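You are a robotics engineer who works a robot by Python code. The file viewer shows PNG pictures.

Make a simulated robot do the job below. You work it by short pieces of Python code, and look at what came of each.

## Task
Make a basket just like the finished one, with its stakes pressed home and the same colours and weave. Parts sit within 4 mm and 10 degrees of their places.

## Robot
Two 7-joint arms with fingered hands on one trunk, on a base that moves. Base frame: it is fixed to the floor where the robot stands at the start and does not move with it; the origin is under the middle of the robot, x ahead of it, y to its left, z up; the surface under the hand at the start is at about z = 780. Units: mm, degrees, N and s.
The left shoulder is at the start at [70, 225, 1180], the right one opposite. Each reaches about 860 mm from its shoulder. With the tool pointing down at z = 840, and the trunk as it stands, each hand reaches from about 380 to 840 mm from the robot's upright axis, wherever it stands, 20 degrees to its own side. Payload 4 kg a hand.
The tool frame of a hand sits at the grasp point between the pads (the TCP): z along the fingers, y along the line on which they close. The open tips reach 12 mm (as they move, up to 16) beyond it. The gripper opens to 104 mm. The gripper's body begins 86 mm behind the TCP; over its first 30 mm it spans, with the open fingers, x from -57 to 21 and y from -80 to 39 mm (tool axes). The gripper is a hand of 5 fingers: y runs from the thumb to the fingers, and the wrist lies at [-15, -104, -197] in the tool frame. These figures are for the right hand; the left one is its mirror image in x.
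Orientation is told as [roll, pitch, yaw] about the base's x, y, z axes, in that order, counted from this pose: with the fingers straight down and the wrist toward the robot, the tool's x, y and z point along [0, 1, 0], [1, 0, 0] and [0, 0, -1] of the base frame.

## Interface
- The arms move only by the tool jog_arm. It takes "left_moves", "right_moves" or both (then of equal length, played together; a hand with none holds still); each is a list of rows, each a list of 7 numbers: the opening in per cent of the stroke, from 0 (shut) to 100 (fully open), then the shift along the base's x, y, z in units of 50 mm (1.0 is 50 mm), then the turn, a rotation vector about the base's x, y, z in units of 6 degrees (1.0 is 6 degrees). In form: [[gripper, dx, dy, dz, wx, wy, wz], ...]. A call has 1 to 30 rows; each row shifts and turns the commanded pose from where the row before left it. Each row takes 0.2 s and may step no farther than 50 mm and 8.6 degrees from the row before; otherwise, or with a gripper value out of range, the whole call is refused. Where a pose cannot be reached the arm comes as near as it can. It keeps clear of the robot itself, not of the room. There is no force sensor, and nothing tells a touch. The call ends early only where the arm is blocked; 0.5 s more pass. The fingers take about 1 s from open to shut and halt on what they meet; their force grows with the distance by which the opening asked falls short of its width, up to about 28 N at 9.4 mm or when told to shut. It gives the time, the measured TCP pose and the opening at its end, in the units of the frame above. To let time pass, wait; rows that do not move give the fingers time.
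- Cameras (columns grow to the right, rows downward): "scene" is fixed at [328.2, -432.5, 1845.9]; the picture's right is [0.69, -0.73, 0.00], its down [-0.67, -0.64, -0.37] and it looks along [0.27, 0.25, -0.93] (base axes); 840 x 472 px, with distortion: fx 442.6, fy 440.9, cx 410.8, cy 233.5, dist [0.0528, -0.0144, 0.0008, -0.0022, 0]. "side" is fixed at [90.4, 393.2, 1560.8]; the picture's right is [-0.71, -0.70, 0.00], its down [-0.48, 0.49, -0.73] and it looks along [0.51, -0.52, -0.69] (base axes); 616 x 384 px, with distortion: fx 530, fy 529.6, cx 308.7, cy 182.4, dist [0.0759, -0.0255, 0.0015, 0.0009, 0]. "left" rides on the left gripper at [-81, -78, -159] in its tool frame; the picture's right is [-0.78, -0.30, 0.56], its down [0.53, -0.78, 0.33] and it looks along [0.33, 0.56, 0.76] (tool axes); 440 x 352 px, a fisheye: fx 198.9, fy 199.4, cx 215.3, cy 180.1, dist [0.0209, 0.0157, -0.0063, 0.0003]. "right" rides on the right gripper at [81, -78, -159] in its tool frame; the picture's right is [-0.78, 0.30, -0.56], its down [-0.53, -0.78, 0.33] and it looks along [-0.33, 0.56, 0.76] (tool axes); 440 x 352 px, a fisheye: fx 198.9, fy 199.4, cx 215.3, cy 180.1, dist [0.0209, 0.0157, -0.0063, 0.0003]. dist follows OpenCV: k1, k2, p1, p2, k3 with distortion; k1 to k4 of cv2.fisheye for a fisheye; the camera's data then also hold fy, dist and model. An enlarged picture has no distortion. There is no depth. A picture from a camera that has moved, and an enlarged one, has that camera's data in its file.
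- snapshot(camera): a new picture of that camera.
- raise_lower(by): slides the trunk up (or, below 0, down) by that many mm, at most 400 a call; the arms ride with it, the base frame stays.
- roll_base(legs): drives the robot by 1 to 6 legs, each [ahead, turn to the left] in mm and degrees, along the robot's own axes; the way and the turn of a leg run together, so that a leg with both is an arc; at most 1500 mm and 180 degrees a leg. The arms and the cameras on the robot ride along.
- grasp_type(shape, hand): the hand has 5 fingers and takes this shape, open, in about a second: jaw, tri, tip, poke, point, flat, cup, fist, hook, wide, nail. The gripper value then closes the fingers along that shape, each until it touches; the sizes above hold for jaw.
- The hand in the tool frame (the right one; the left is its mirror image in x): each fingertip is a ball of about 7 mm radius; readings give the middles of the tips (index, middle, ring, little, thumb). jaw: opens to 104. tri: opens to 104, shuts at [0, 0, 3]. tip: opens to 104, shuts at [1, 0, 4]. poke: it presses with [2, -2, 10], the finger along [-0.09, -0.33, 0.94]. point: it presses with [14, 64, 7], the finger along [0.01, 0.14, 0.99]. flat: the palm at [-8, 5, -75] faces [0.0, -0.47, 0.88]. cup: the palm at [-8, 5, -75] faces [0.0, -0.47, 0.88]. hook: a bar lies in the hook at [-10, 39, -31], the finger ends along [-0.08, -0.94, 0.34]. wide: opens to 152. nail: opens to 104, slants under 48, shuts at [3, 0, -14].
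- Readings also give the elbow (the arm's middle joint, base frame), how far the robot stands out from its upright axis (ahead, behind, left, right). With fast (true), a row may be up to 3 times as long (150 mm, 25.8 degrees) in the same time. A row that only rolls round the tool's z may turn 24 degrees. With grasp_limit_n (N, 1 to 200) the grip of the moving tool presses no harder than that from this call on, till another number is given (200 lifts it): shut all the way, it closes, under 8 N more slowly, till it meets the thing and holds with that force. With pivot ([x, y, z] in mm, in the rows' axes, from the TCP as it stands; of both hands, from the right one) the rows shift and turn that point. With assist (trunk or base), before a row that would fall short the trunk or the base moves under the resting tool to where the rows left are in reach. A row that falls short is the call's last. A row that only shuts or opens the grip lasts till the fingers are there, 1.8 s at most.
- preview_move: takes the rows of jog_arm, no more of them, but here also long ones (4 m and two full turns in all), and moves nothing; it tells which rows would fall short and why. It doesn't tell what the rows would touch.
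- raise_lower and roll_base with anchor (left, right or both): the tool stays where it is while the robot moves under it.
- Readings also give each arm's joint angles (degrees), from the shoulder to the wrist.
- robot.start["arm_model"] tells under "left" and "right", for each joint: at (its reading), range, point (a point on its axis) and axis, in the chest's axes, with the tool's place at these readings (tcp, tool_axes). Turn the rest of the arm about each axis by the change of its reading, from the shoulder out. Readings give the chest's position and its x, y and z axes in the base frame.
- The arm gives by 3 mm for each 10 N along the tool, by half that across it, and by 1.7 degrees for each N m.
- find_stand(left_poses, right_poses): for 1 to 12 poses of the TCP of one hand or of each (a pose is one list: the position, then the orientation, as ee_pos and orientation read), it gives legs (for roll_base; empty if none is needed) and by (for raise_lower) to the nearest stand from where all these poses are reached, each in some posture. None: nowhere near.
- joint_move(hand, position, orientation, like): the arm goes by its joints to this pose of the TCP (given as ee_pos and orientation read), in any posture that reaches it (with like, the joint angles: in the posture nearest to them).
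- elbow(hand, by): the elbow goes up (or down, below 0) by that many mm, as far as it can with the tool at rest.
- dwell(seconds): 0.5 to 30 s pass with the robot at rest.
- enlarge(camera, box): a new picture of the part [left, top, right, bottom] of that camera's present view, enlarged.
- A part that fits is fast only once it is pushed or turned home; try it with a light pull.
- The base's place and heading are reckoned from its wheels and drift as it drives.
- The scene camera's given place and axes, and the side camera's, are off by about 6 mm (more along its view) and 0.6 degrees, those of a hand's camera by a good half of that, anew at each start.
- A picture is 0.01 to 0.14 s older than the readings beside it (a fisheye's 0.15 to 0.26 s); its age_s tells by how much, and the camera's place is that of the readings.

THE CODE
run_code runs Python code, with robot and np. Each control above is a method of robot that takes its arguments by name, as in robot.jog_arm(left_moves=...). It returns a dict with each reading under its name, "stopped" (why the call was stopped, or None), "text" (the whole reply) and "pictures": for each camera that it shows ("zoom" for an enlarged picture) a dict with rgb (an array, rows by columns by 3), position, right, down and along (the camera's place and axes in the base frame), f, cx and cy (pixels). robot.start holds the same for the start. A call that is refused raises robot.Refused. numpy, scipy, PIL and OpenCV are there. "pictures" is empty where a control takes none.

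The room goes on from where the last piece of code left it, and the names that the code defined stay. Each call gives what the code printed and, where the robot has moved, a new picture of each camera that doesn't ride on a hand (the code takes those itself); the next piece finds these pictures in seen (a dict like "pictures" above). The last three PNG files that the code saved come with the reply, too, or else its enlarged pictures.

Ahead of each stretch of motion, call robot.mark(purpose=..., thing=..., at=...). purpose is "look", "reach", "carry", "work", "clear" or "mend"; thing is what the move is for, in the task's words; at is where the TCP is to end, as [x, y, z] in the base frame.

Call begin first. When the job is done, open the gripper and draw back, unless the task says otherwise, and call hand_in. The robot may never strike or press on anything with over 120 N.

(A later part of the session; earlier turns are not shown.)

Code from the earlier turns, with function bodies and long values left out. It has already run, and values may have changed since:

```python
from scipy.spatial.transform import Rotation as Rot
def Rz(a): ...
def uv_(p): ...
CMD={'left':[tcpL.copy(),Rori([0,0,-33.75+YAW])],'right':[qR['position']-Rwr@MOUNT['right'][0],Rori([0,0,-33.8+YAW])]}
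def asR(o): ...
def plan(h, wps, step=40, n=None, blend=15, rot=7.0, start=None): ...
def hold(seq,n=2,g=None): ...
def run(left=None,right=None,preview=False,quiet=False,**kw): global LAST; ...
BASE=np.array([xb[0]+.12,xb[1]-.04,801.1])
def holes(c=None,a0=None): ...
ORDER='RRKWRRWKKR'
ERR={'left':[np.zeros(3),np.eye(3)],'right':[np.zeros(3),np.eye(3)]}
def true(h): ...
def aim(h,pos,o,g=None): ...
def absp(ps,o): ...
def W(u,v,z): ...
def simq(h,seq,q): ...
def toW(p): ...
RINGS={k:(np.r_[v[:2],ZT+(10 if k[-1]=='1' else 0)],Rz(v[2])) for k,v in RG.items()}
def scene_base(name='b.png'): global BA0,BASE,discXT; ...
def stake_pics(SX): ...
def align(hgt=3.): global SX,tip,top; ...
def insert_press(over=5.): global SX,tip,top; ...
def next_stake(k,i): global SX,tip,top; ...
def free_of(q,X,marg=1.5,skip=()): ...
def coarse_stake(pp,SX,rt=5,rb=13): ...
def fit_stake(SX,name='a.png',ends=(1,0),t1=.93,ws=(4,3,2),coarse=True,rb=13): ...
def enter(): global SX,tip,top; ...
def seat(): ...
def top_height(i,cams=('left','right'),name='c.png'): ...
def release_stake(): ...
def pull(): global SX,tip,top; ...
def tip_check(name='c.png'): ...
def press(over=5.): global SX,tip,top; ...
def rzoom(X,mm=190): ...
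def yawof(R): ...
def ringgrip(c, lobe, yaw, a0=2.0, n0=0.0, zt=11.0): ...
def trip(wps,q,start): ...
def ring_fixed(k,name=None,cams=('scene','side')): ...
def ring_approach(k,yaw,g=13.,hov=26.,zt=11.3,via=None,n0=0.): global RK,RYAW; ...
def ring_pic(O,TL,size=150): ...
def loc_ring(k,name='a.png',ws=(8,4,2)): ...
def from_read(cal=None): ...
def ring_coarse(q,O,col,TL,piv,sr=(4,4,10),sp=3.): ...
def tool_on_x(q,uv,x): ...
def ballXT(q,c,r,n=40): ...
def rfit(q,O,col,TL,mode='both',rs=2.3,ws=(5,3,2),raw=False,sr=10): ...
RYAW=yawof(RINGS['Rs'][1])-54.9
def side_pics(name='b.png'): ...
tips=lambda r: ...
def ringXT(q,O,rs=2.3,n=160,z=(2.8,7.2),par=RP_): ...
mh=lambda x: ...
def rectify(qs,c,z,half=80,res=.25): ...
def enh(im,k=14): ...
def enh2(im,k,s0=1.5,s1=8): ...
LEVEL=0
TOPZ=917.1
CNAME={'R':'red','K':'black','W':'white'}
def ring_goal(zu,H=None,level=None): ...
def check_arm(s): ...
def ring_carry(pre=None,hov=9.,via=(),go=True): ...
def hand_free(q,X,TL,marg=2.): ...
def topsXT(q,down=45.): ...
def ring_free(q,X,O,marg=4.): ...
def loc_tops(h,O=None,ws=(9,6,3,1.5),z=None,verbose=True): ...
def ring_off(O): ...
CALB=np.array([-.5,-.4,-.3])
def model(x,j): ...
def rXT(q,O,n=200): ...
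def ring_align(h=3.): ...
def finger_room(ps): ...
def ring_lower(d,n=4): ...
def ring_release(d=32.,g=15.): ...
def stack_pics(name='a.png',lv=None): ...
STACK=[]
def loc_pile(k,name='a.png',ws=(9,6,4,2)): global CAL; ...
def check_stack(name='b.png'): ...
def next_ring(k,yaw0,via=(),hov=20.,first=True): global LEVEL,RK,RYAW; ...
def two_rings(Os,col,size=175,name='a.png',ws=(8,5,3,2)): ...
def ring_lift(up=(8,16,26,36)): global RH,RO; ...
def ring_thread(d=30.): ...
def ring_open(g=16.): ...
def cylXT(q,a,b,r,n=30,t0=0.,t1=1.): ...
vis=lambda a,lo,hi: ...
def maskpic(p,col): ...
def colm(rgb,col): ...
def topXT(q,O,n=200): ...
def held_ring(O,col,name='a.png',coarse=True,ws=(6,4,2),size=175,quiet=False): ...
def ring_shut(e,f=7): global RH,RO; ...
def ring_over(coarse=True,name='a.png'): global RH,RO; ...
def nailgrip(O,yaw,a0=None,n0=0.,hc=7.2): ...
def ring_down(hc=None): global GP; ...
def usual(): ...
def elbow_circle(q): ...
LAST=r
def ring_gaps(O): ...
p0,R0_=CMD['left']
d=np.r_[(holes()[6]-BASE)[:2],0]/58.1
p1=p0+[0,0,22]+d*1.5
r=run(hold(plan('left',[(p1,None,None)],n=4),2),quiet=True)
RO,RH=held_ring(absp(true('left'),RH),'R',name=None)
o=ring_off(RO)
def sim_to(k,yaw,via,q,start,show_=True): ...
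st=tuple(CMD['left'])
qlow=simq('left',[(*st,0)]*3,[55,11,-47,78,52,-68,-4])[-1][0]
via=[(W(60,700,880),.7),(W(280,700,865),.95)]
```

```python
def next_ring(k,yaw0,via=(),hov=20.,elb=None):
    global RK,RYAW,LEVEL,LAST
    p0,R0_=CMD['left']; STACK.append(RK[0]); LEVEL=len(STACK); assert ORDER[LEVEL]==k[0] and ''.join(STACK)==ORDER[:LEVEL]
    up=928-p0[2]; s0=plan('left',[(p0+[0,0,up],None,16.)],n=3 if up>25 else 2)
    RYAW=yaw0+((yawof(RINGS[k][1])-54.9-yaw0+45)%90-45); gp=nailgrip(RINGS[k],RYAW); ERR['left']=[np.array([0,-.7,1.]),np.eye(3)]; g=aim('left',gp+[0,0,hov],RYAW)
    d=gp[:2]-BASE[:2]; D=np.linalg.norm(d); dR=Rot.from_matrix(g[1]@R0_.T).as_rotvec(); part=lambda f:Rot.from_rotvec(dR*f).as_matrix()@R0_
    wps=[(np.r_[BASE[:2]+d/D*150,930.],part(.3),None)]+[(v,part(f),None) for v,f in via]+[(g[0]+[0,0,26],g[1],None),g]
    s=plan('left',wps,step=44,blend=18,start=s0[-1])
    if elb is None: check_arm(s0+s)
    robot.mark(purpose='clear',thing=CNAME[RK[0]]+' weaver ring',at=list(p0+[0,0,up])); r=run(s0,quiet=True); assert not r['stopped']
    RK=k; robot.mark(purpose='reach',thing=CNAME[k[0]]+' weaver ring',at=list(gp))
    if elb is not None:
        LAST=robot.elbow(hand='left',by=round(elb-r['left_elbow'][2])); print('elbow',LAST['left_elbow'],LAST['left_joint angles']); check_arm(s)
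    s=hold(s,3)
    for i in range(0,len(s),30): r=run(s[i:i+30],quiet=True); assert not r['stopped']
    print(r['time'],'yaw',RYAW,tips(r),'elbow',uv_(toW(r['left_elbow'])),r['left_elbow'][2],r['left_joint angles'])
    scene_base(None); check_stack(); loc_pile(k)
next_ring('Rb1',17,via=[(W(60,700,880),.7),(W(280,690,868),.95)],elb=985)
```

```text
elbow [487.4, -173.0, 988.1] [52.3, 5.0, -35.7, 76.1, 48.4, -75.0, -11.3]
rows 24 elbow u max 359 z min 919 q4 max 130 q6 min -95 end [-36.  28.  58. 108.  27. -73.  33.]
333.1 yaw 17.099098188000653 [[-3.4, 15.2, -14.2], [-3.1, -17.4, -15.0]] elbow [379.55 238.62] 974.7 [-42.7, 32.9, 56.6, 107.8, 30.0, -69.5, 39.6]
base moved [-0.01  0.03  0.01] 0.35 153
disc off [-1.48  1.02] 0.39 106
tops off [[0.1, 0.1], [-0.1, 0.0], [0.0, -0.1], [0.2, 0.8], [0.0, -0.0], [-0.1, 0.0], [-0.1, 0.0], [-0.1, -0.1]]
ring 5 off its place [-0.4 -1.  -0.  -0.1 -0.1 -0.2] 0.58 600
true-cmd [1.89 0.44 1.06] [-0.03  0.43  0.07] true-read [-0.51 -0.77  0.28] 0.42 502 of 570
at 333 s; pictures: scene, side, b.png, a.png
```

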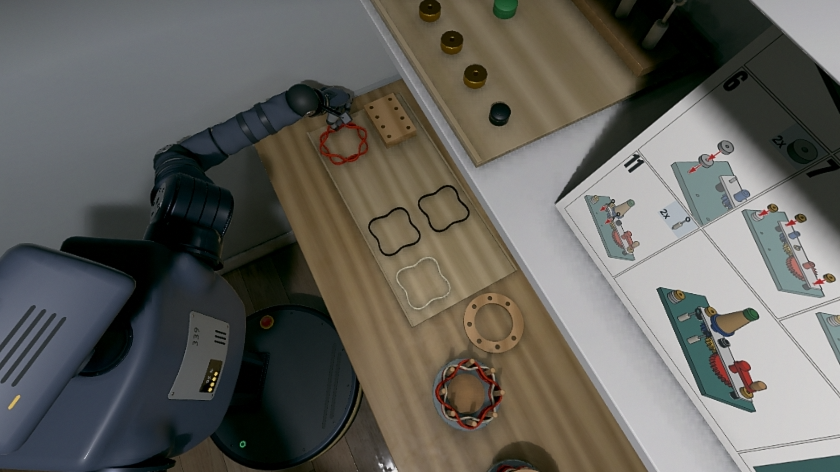

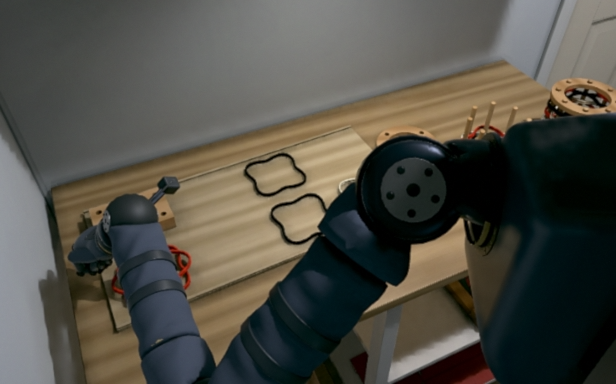

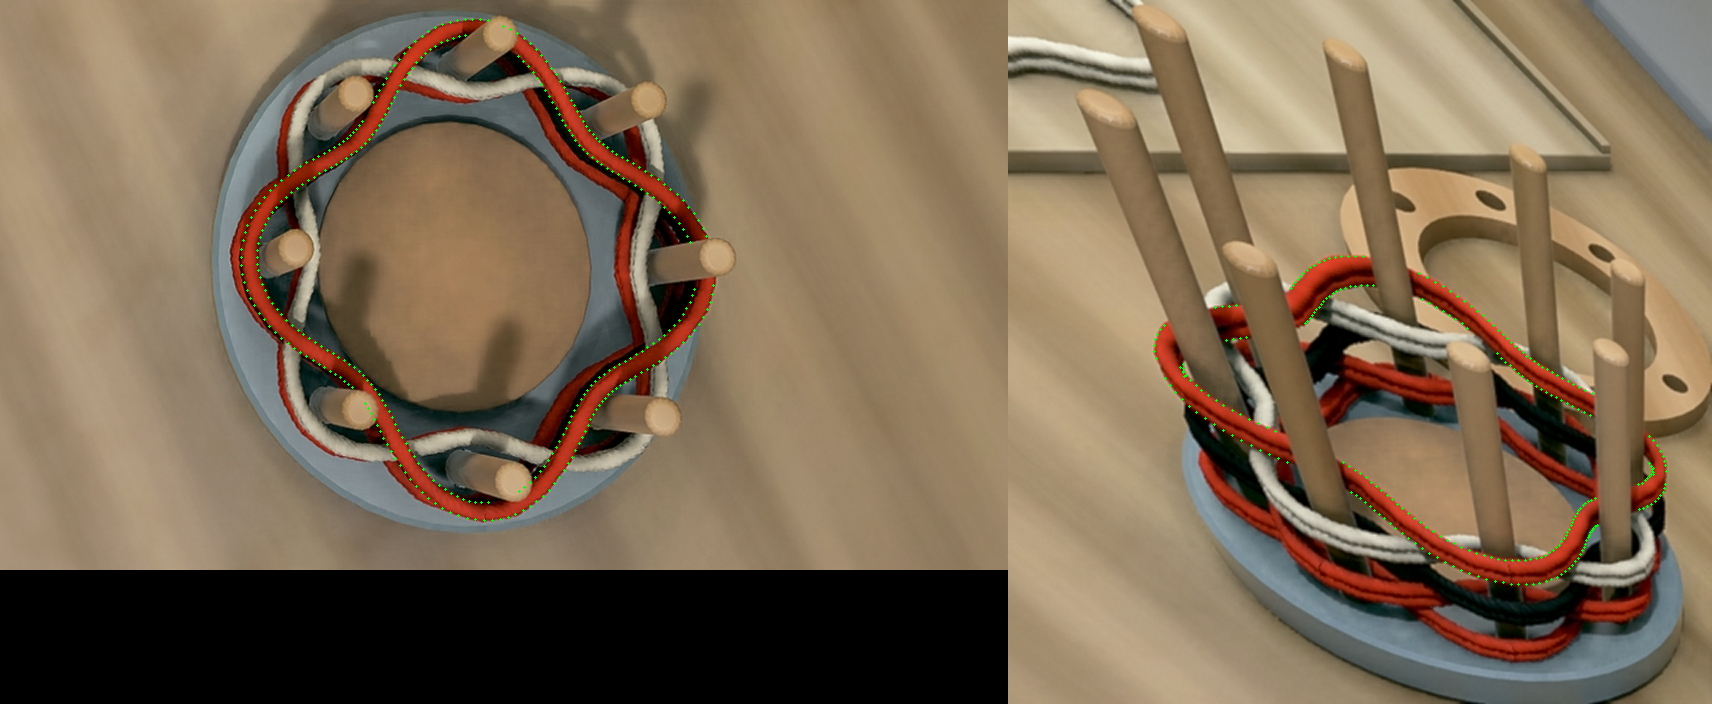

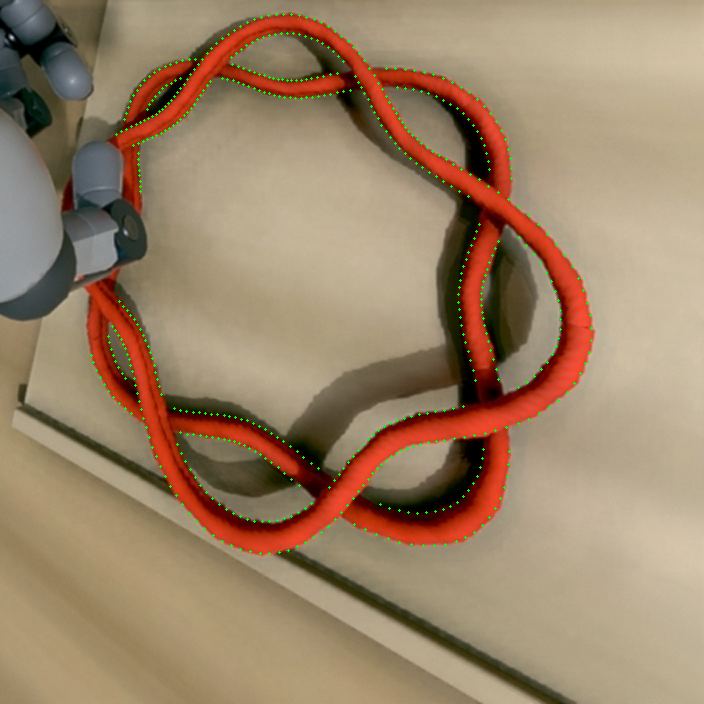

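```python
e=ring_down()
if np.abs(e).max()<3.2:
    ok=ring_shut(e); print(ok); side_pics()
```

```text
true-cmd [ 0.15 -0.83  1.1 ] [-0.05  0.74  0.28] true-read [-0.78 -0.83  0.85] 0.47 459 of 538
334.4 [[-3.4, 15.2, -14.2], [-3.1, -17.4, -15.0]] off (tool axes) [-0.48 -0.71 -0.73]
336.5 [[-4.5, 5.7, -14.3], [-2.5, -10.6, -15.9]] 1.6
ring in tool [-29.28 -51.69 -10.69] underside at pinch -7.0 up [0.4 3.9] | world [699.07 167.81 803.05] [ 3.19  2.78 70.11] 0.43 267 of 311
True
at 336 s; pictures: scene, side, a.png, b.png
```

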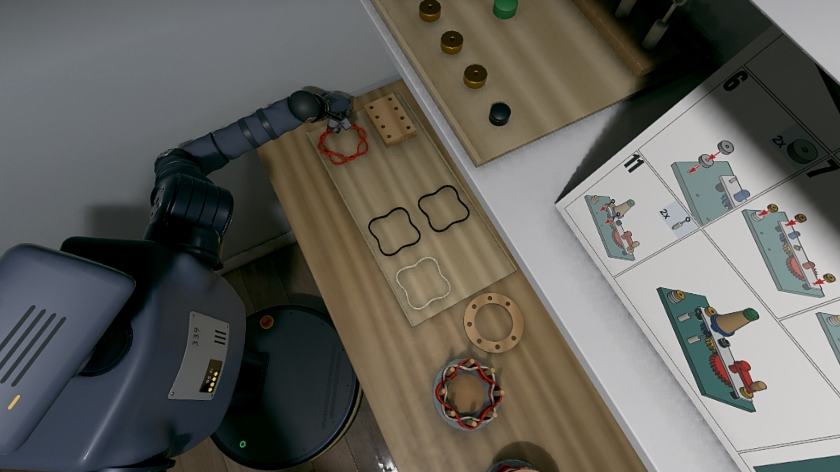

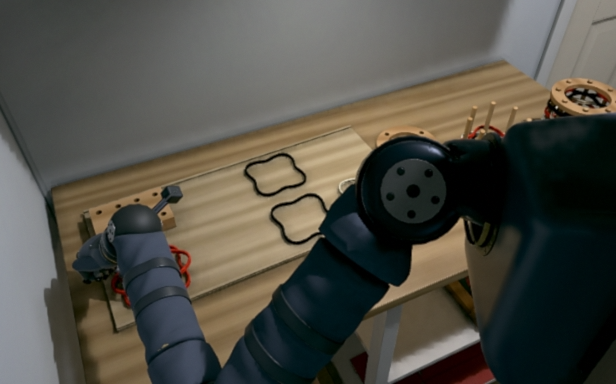

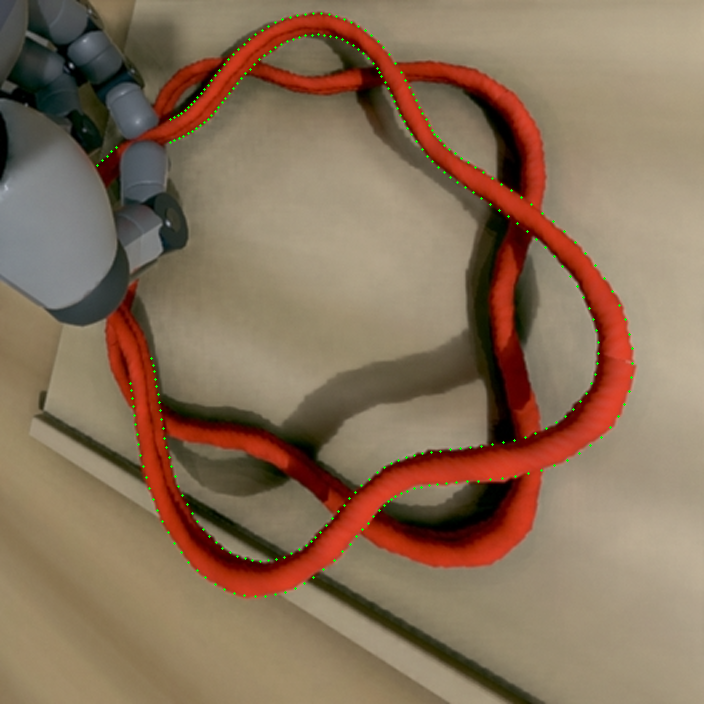

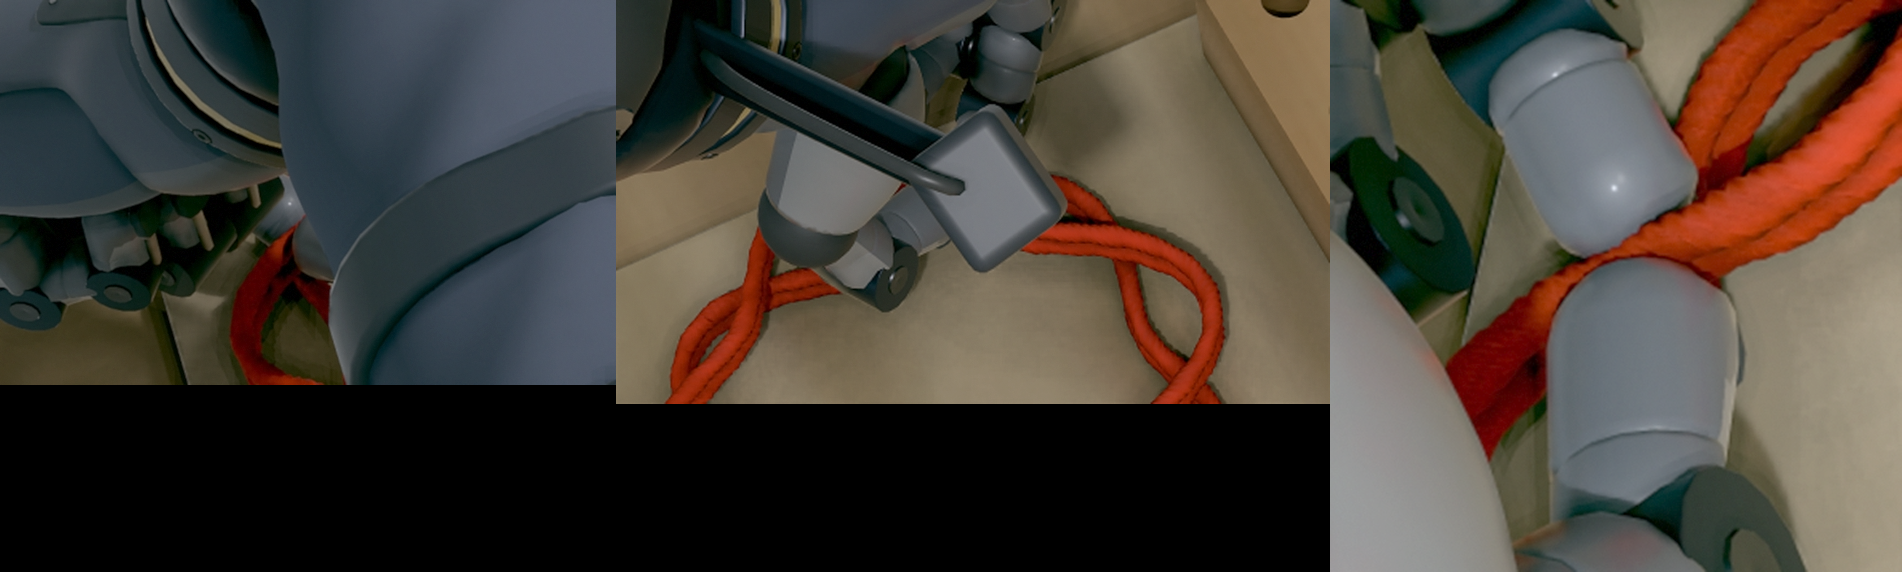

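```python
ring_lift(); R0_=CMD['left'][1]
via=[(W(290,680,868),Rz(-10)@R0_,None),(W(70,700,892),Rz(-40)@R0_,None)]
if np.abs(np.degrees(RH[1][:2,2])).max()<10 and RH[0][2]<0: ring_carry(via=via); print(LAST['left_joint angles'],LAST['left_elbow']); ring_over(name='b.png')
```

```text
337.7 [[-4.5, 5.7, -14.3], [-2.5, -10.6, -15.9]] 1.2
ring in tool [-28.11 -52.3  -10.75] underside at pinch -6.6 up [-1.   5.1] | world [697.13 166.62 839.54] [ 4.19  2.22 68.54] 0.43 269 of 309
rows 23 elbow u max 383 z min 944 q4 max 128 q6 min -112 end [ 50.   8. -48.  90.  13. -87.  45.]
lowest near the stakes 8.100002030045971
343.1 [[-4.5, 5.7, -14.3], [-2.3, -9.8, -15.5]] 0.9
[50.2, 8.0, -47.3, 90.5, 13.9, -88.0, 44.2] [493.8, -157.3, 978.6]
left err [-1.19  0.61  2.61] [-0.06 -0.09 -0.06] 0.22 162 of 180
right err [-0.44  0.29 -0.82] [-0.04 -0.09 -0.  ] 0.3 207 of 215
ring off [x,y,height over tops | lean x,y | turn] [-1.54  2.2   9.93 -0.77 -0.51 -0.96] 0.45 796 left alone [-1.5  2.2 10.  -0.7 -0.2 -1. ] in tool [-27.4 -52.6 -10.1] [-1.8  5.1]
at 343 s; pictures: scene, side, a.png, b.png
```

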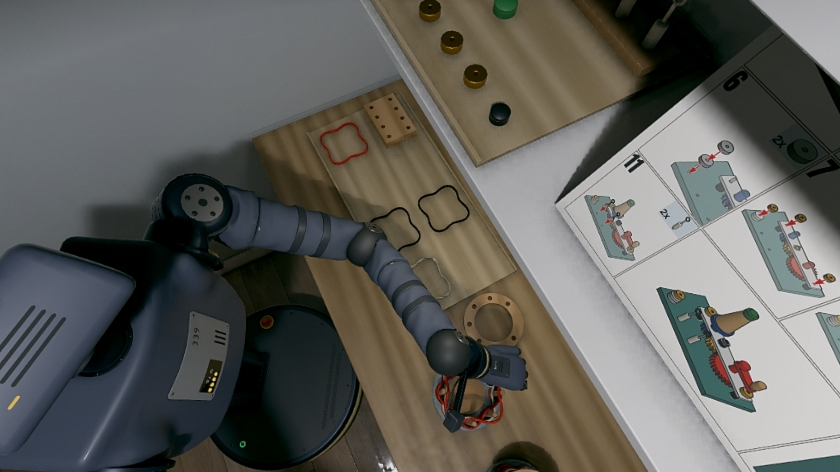

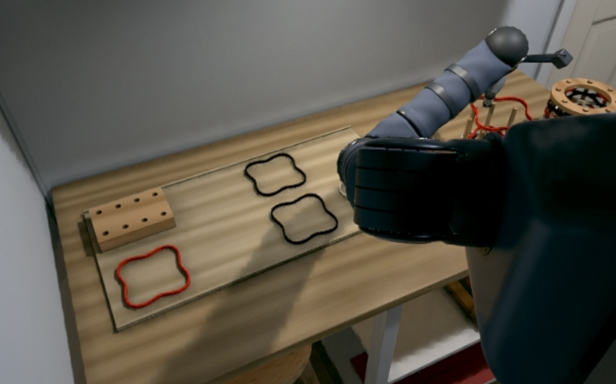

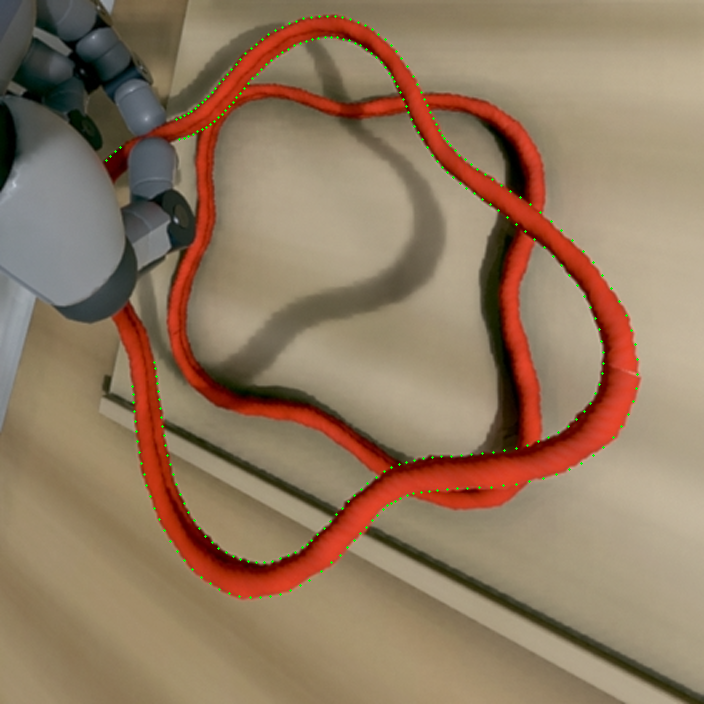

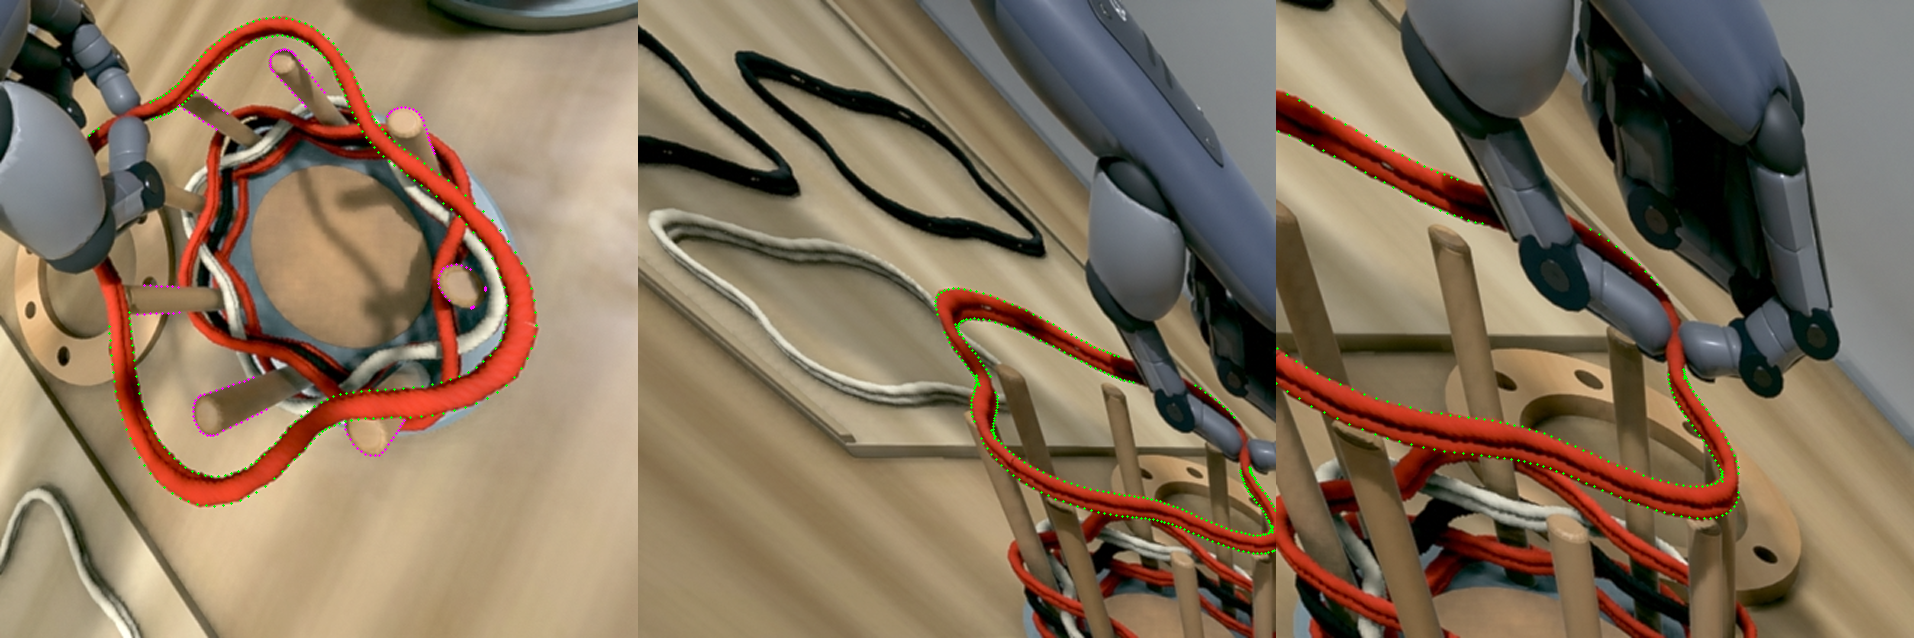

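```python
def ring_thread(d=None):
    d=min(30.,116-10*LEVEL-2.) if d is None else d
    ring_align(); o=ring_off(RO)
    if np.linalg.norm(o[:2])>2.5 or np.abs(o[3:]).max()>2.5: print('not true yet'); return False
    room=finger_room(ring_goal(TOPZ-d)); print(room); assert min(room.values())>1.5
    ring_lower(5.,2); g=ring_gaps(RO); print(g)
    if max(h for _,h in g)>-1.8: print('may be caught'); return False
    ring_lower(d,4 if d>20 else 3); o=ring_off(RO); return bool(abs(o[2]+d)<4.5 and np.abs(o[3:5]).max()<3)
if ring_thread(): ring_open()
```

```text
left err [-0.87  0.13  3.25] [ 0.02 -0.09  0.01] 0.3 151 of 185
right err [-0.9   0.21 -1.84] [ 0.11 -0.1  -0.07] 0.32 173 of 190
ring off [x,y,height over tops | lean x,y | turn] [ 0.41  0.63  6.08  5.13 -0.51  2.16] 1.31 340 left alone [-0.5  0.1  7.9  4.9  1.4  0.8] in tool [-26.7 -53.3 -12.6] [2.  8.5]
not true yet
at 344 s; pictures: scene, side, a.png
```

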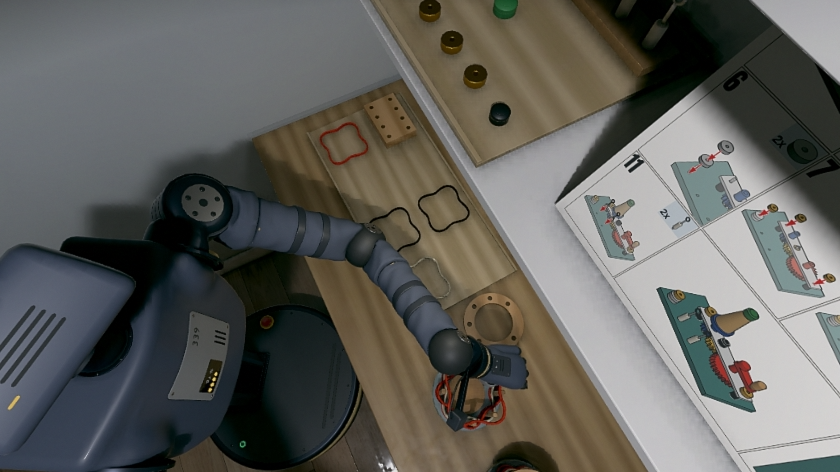

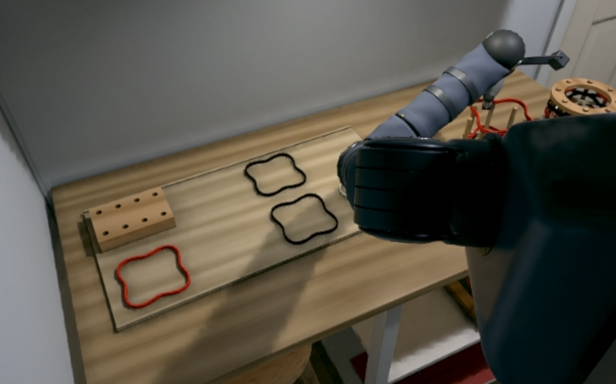

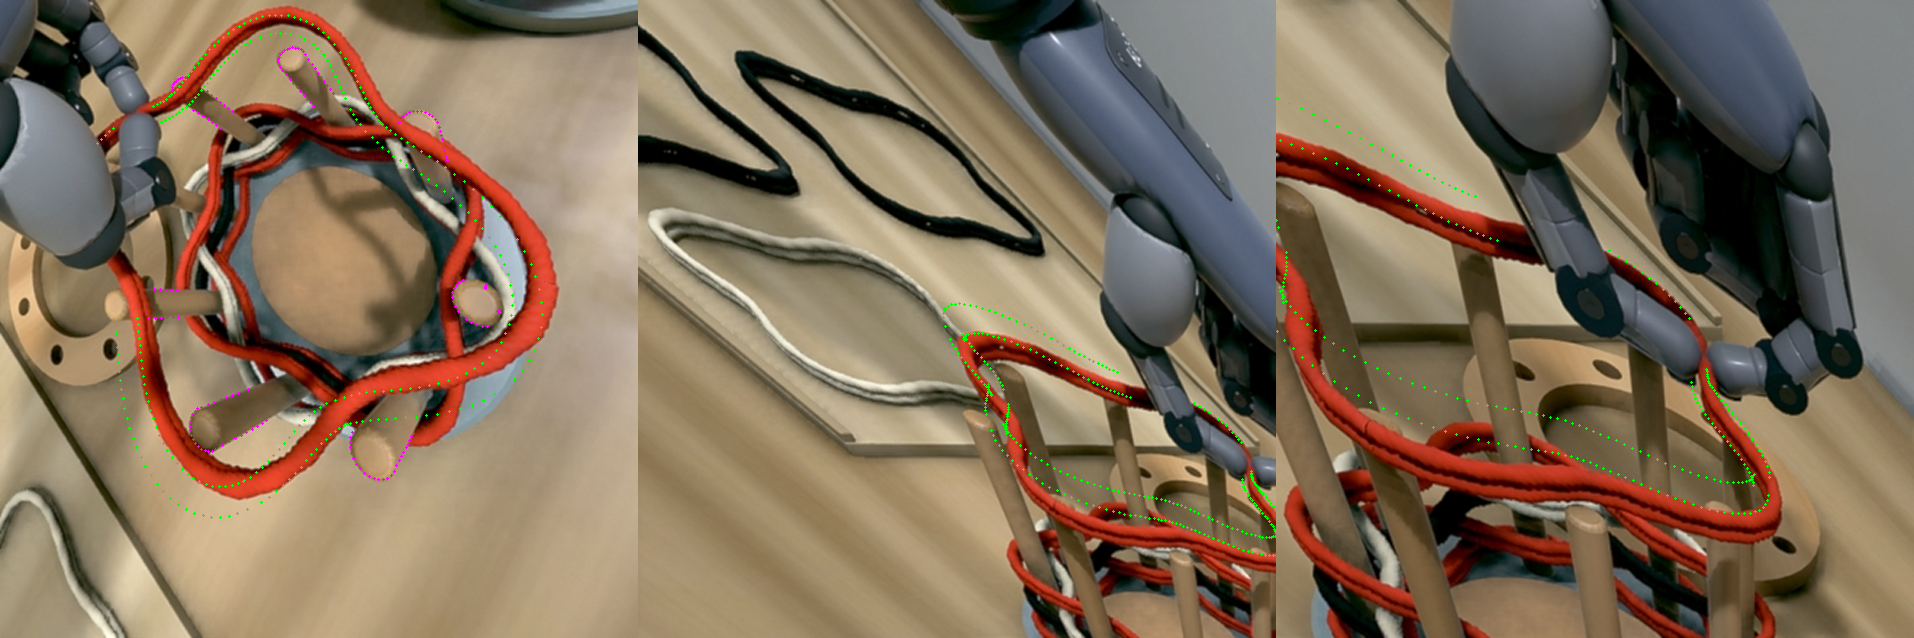

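```python
print(tips(LAST),LAST['left_width'])
RO,RH=held_ring(absp(true('left'),usual()),'R',name=None); ring_over(coarse=False); print(ring_gaps(RO))
```

```text
[[-4.8, 5.1, -15.0], [-3.8, -11.6, -14.9]] 0.0
ring in tool [-31.04 -51.26  -8.46] underside at pinch -6.0 up [-2.   3.9] | world [ 434.84 -513.81  919.36] [-0.84 -0.83  1.06] 0.47 290 of 313
left err [-0.89  0.17  3.16] [-0.03  0.01 -0.  ] 0.31 146 of 167
right err [-0.63  0.57 -1.67] [ 0.07 -0.09 -0.07] 0.36 191 of 196
ring off [x,y,height over tops | lean x,y | turn] [-1.78 -4.07  0.87 -0.82  0.22  3.74] 0.73 714 left alone [-1.8 -3.9  2.3 -0.8  0.8  3.9] in tool [-31.1 -51.3  -7.1] [-2.4  4.4]
[(5.9, 1.3), (0.3, 1.8), (0.4, 1.5), (6.0, 1.1), (-2.9, 0.4), (1.5, -0.1), (1.9, 0.3), (-2.8, 0.7)]
at 344 s; pictures: a.png
```

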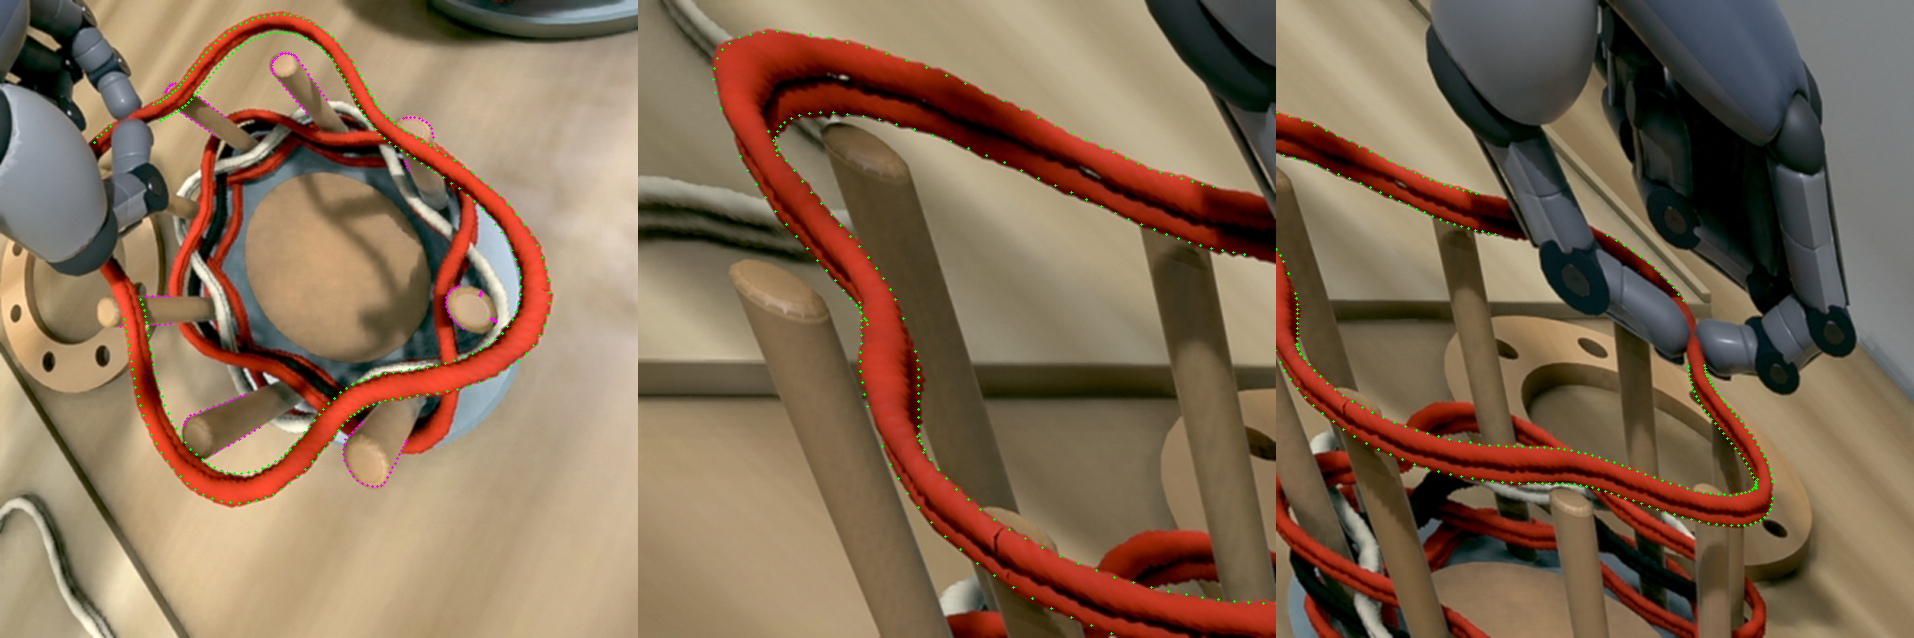

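```python
import inspect
ring_align(h=3.5)
print(ring_gaps(RO), tips(LAST), LAST['left_width'])
```

```text
left err [-0.53 -0.34  1.81] [ 0.44 -0.22 -0.07] 0.28 162 of 184
right err [-0.56  0.29 -1.36] [ 0.03 -0.08 -0.03] 0.36 192 of 196
ring off [x,y,height over tops | lean x,y | turn] [ 0.36 -0.73  2.33 -1.46 -0.24  0.4 ] 0.46 830 left alone [ 0.3 -0.7  2.5 -1.4 -0.2  0.4] in tool [-31.2 -51.   -7.2] [-3.3  3.5]
[(2.3, 3.4), (2.4, 4.0), (1.3, 3.0), (2.8, 1.9), (1.7, 1.3), (1.6, 0.6), (2.8, 1.7), (1.3, 2.7)] [[-4.8, 5.1, -15.0], [-3.8, -11.6, -14.9]] 0.0
at 345 s; pictures: scene, side, a.png
```

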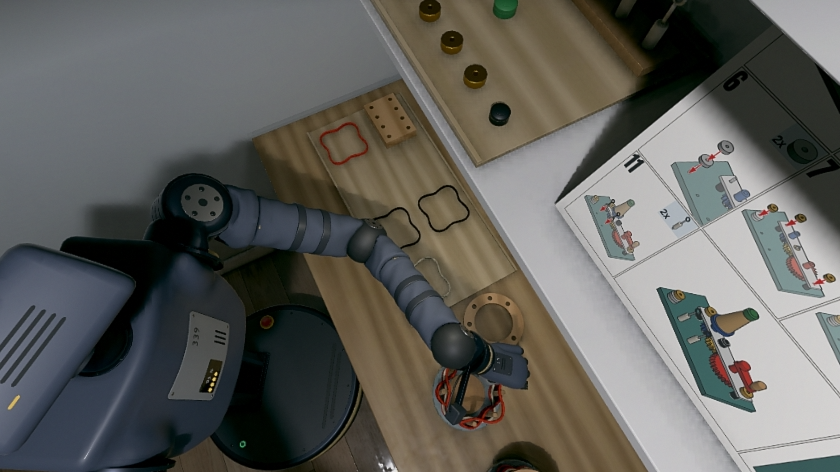

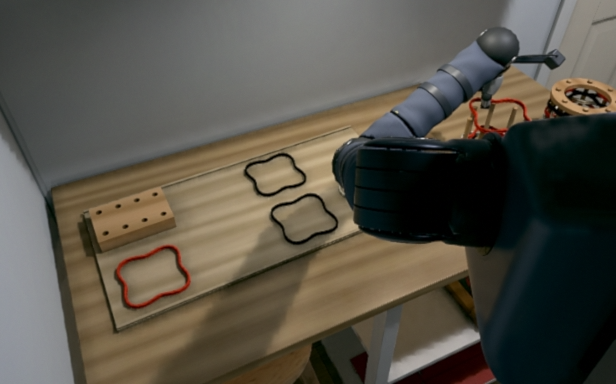

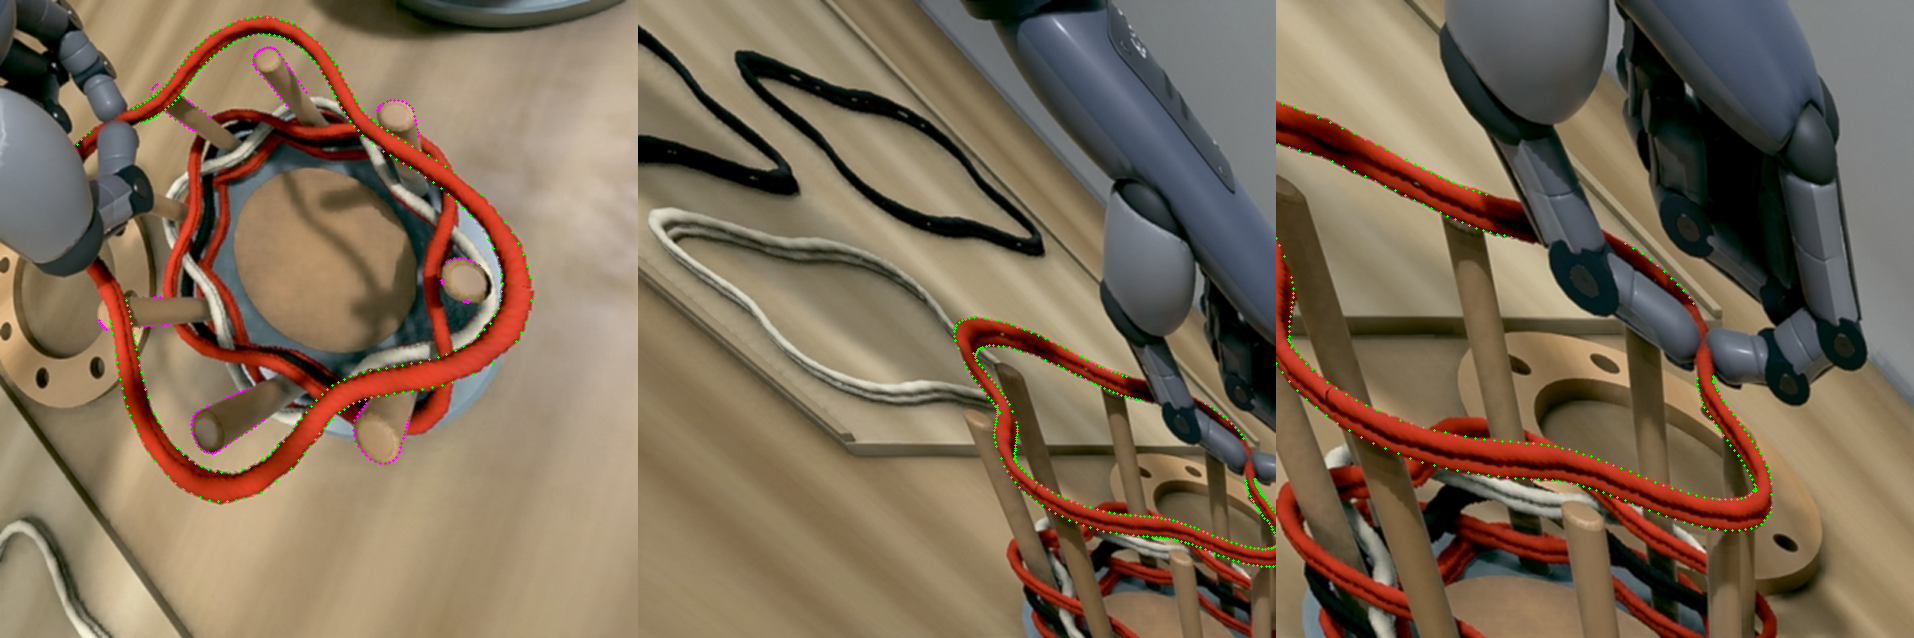

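```python
def ring_on(d=None):
    d=min(30.,116-10*LEVEL-2.) if d is None else d
    room=finger_room(ring_goal(TOPZ-d)); print(room); assert min(room.values())>1.5
    ring_lower(5.,2); g=ring_gaps(RO); print(g)
    if max(h for _,h in g)>-1.8: print('may be caught'); return False
    ring_lower(d,4 if d>20 else 3); o=ring_off(RO); return bool(abs(o[2]+d)<4.5 and np.abs(o[3:5]).max()<3)
if ring_on(): ring_open()
```

```text
{'thumb': 6.3, 'index': 4.9, 'middle': 9.9, 'ring': 12.6, 'little': 22.4}
346.4 [[-4.8, 5.1, -15.0], [-3.8, -11.6, -14.9]]
left err [-0.15 -0.53  1.89] [ 0.21 -0.07 -0.12] 0.32 160 of 187
right err [-0.56  0.67 -1.15] [-0.02 -0.07 -0.07] 0.31 188 of 201
ring off [x,y,height over tops | lean x,y | turn] [ 0.35 -0.05 -5.16  0.02  0.16 -0.13] 0.6 680 left alone [ 0.4 -0.  -4.6  0.3  0.1 -0. ] in tool [-31.2 -51.1  -7. ] [-3.5  3.5]
[(1.8, -5.3), (2.4, -5.2), (1.8, -5.1), (2.1, -5.0), (2.3, -5.1), (1.7, -5.1), (2.3, -5.2), (2.0, -5.3)]
347.7 [[-4.6, 4.9, -12.6], [-3.4, -9.7, -14.8]]
left err [-0.4   0.04  1.68] [ 0.05  0.12 -0.24] 0.3 170 of 196
right err [-0.77  0.41 -0.92] [-0.03 -0.07 -0.06] 0.34 220 of 247
ring off [x,y,height over tops | lean x,y | turn] [  0.22   1.06 -29.67   0.57   0.23  -0.6 ] 0.6 633 left alone [  0.3   1.  -29.5   0.7   0.2  -0.5] in tool [-30.8 -51.2  -7.4] [-3.1  3.7]
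349.2 [[-2.7, 16.1, -12.3], [-1.5, -17.1, -15.1]]
at 349 s; pictures: scene, side, a.png, b.png
```

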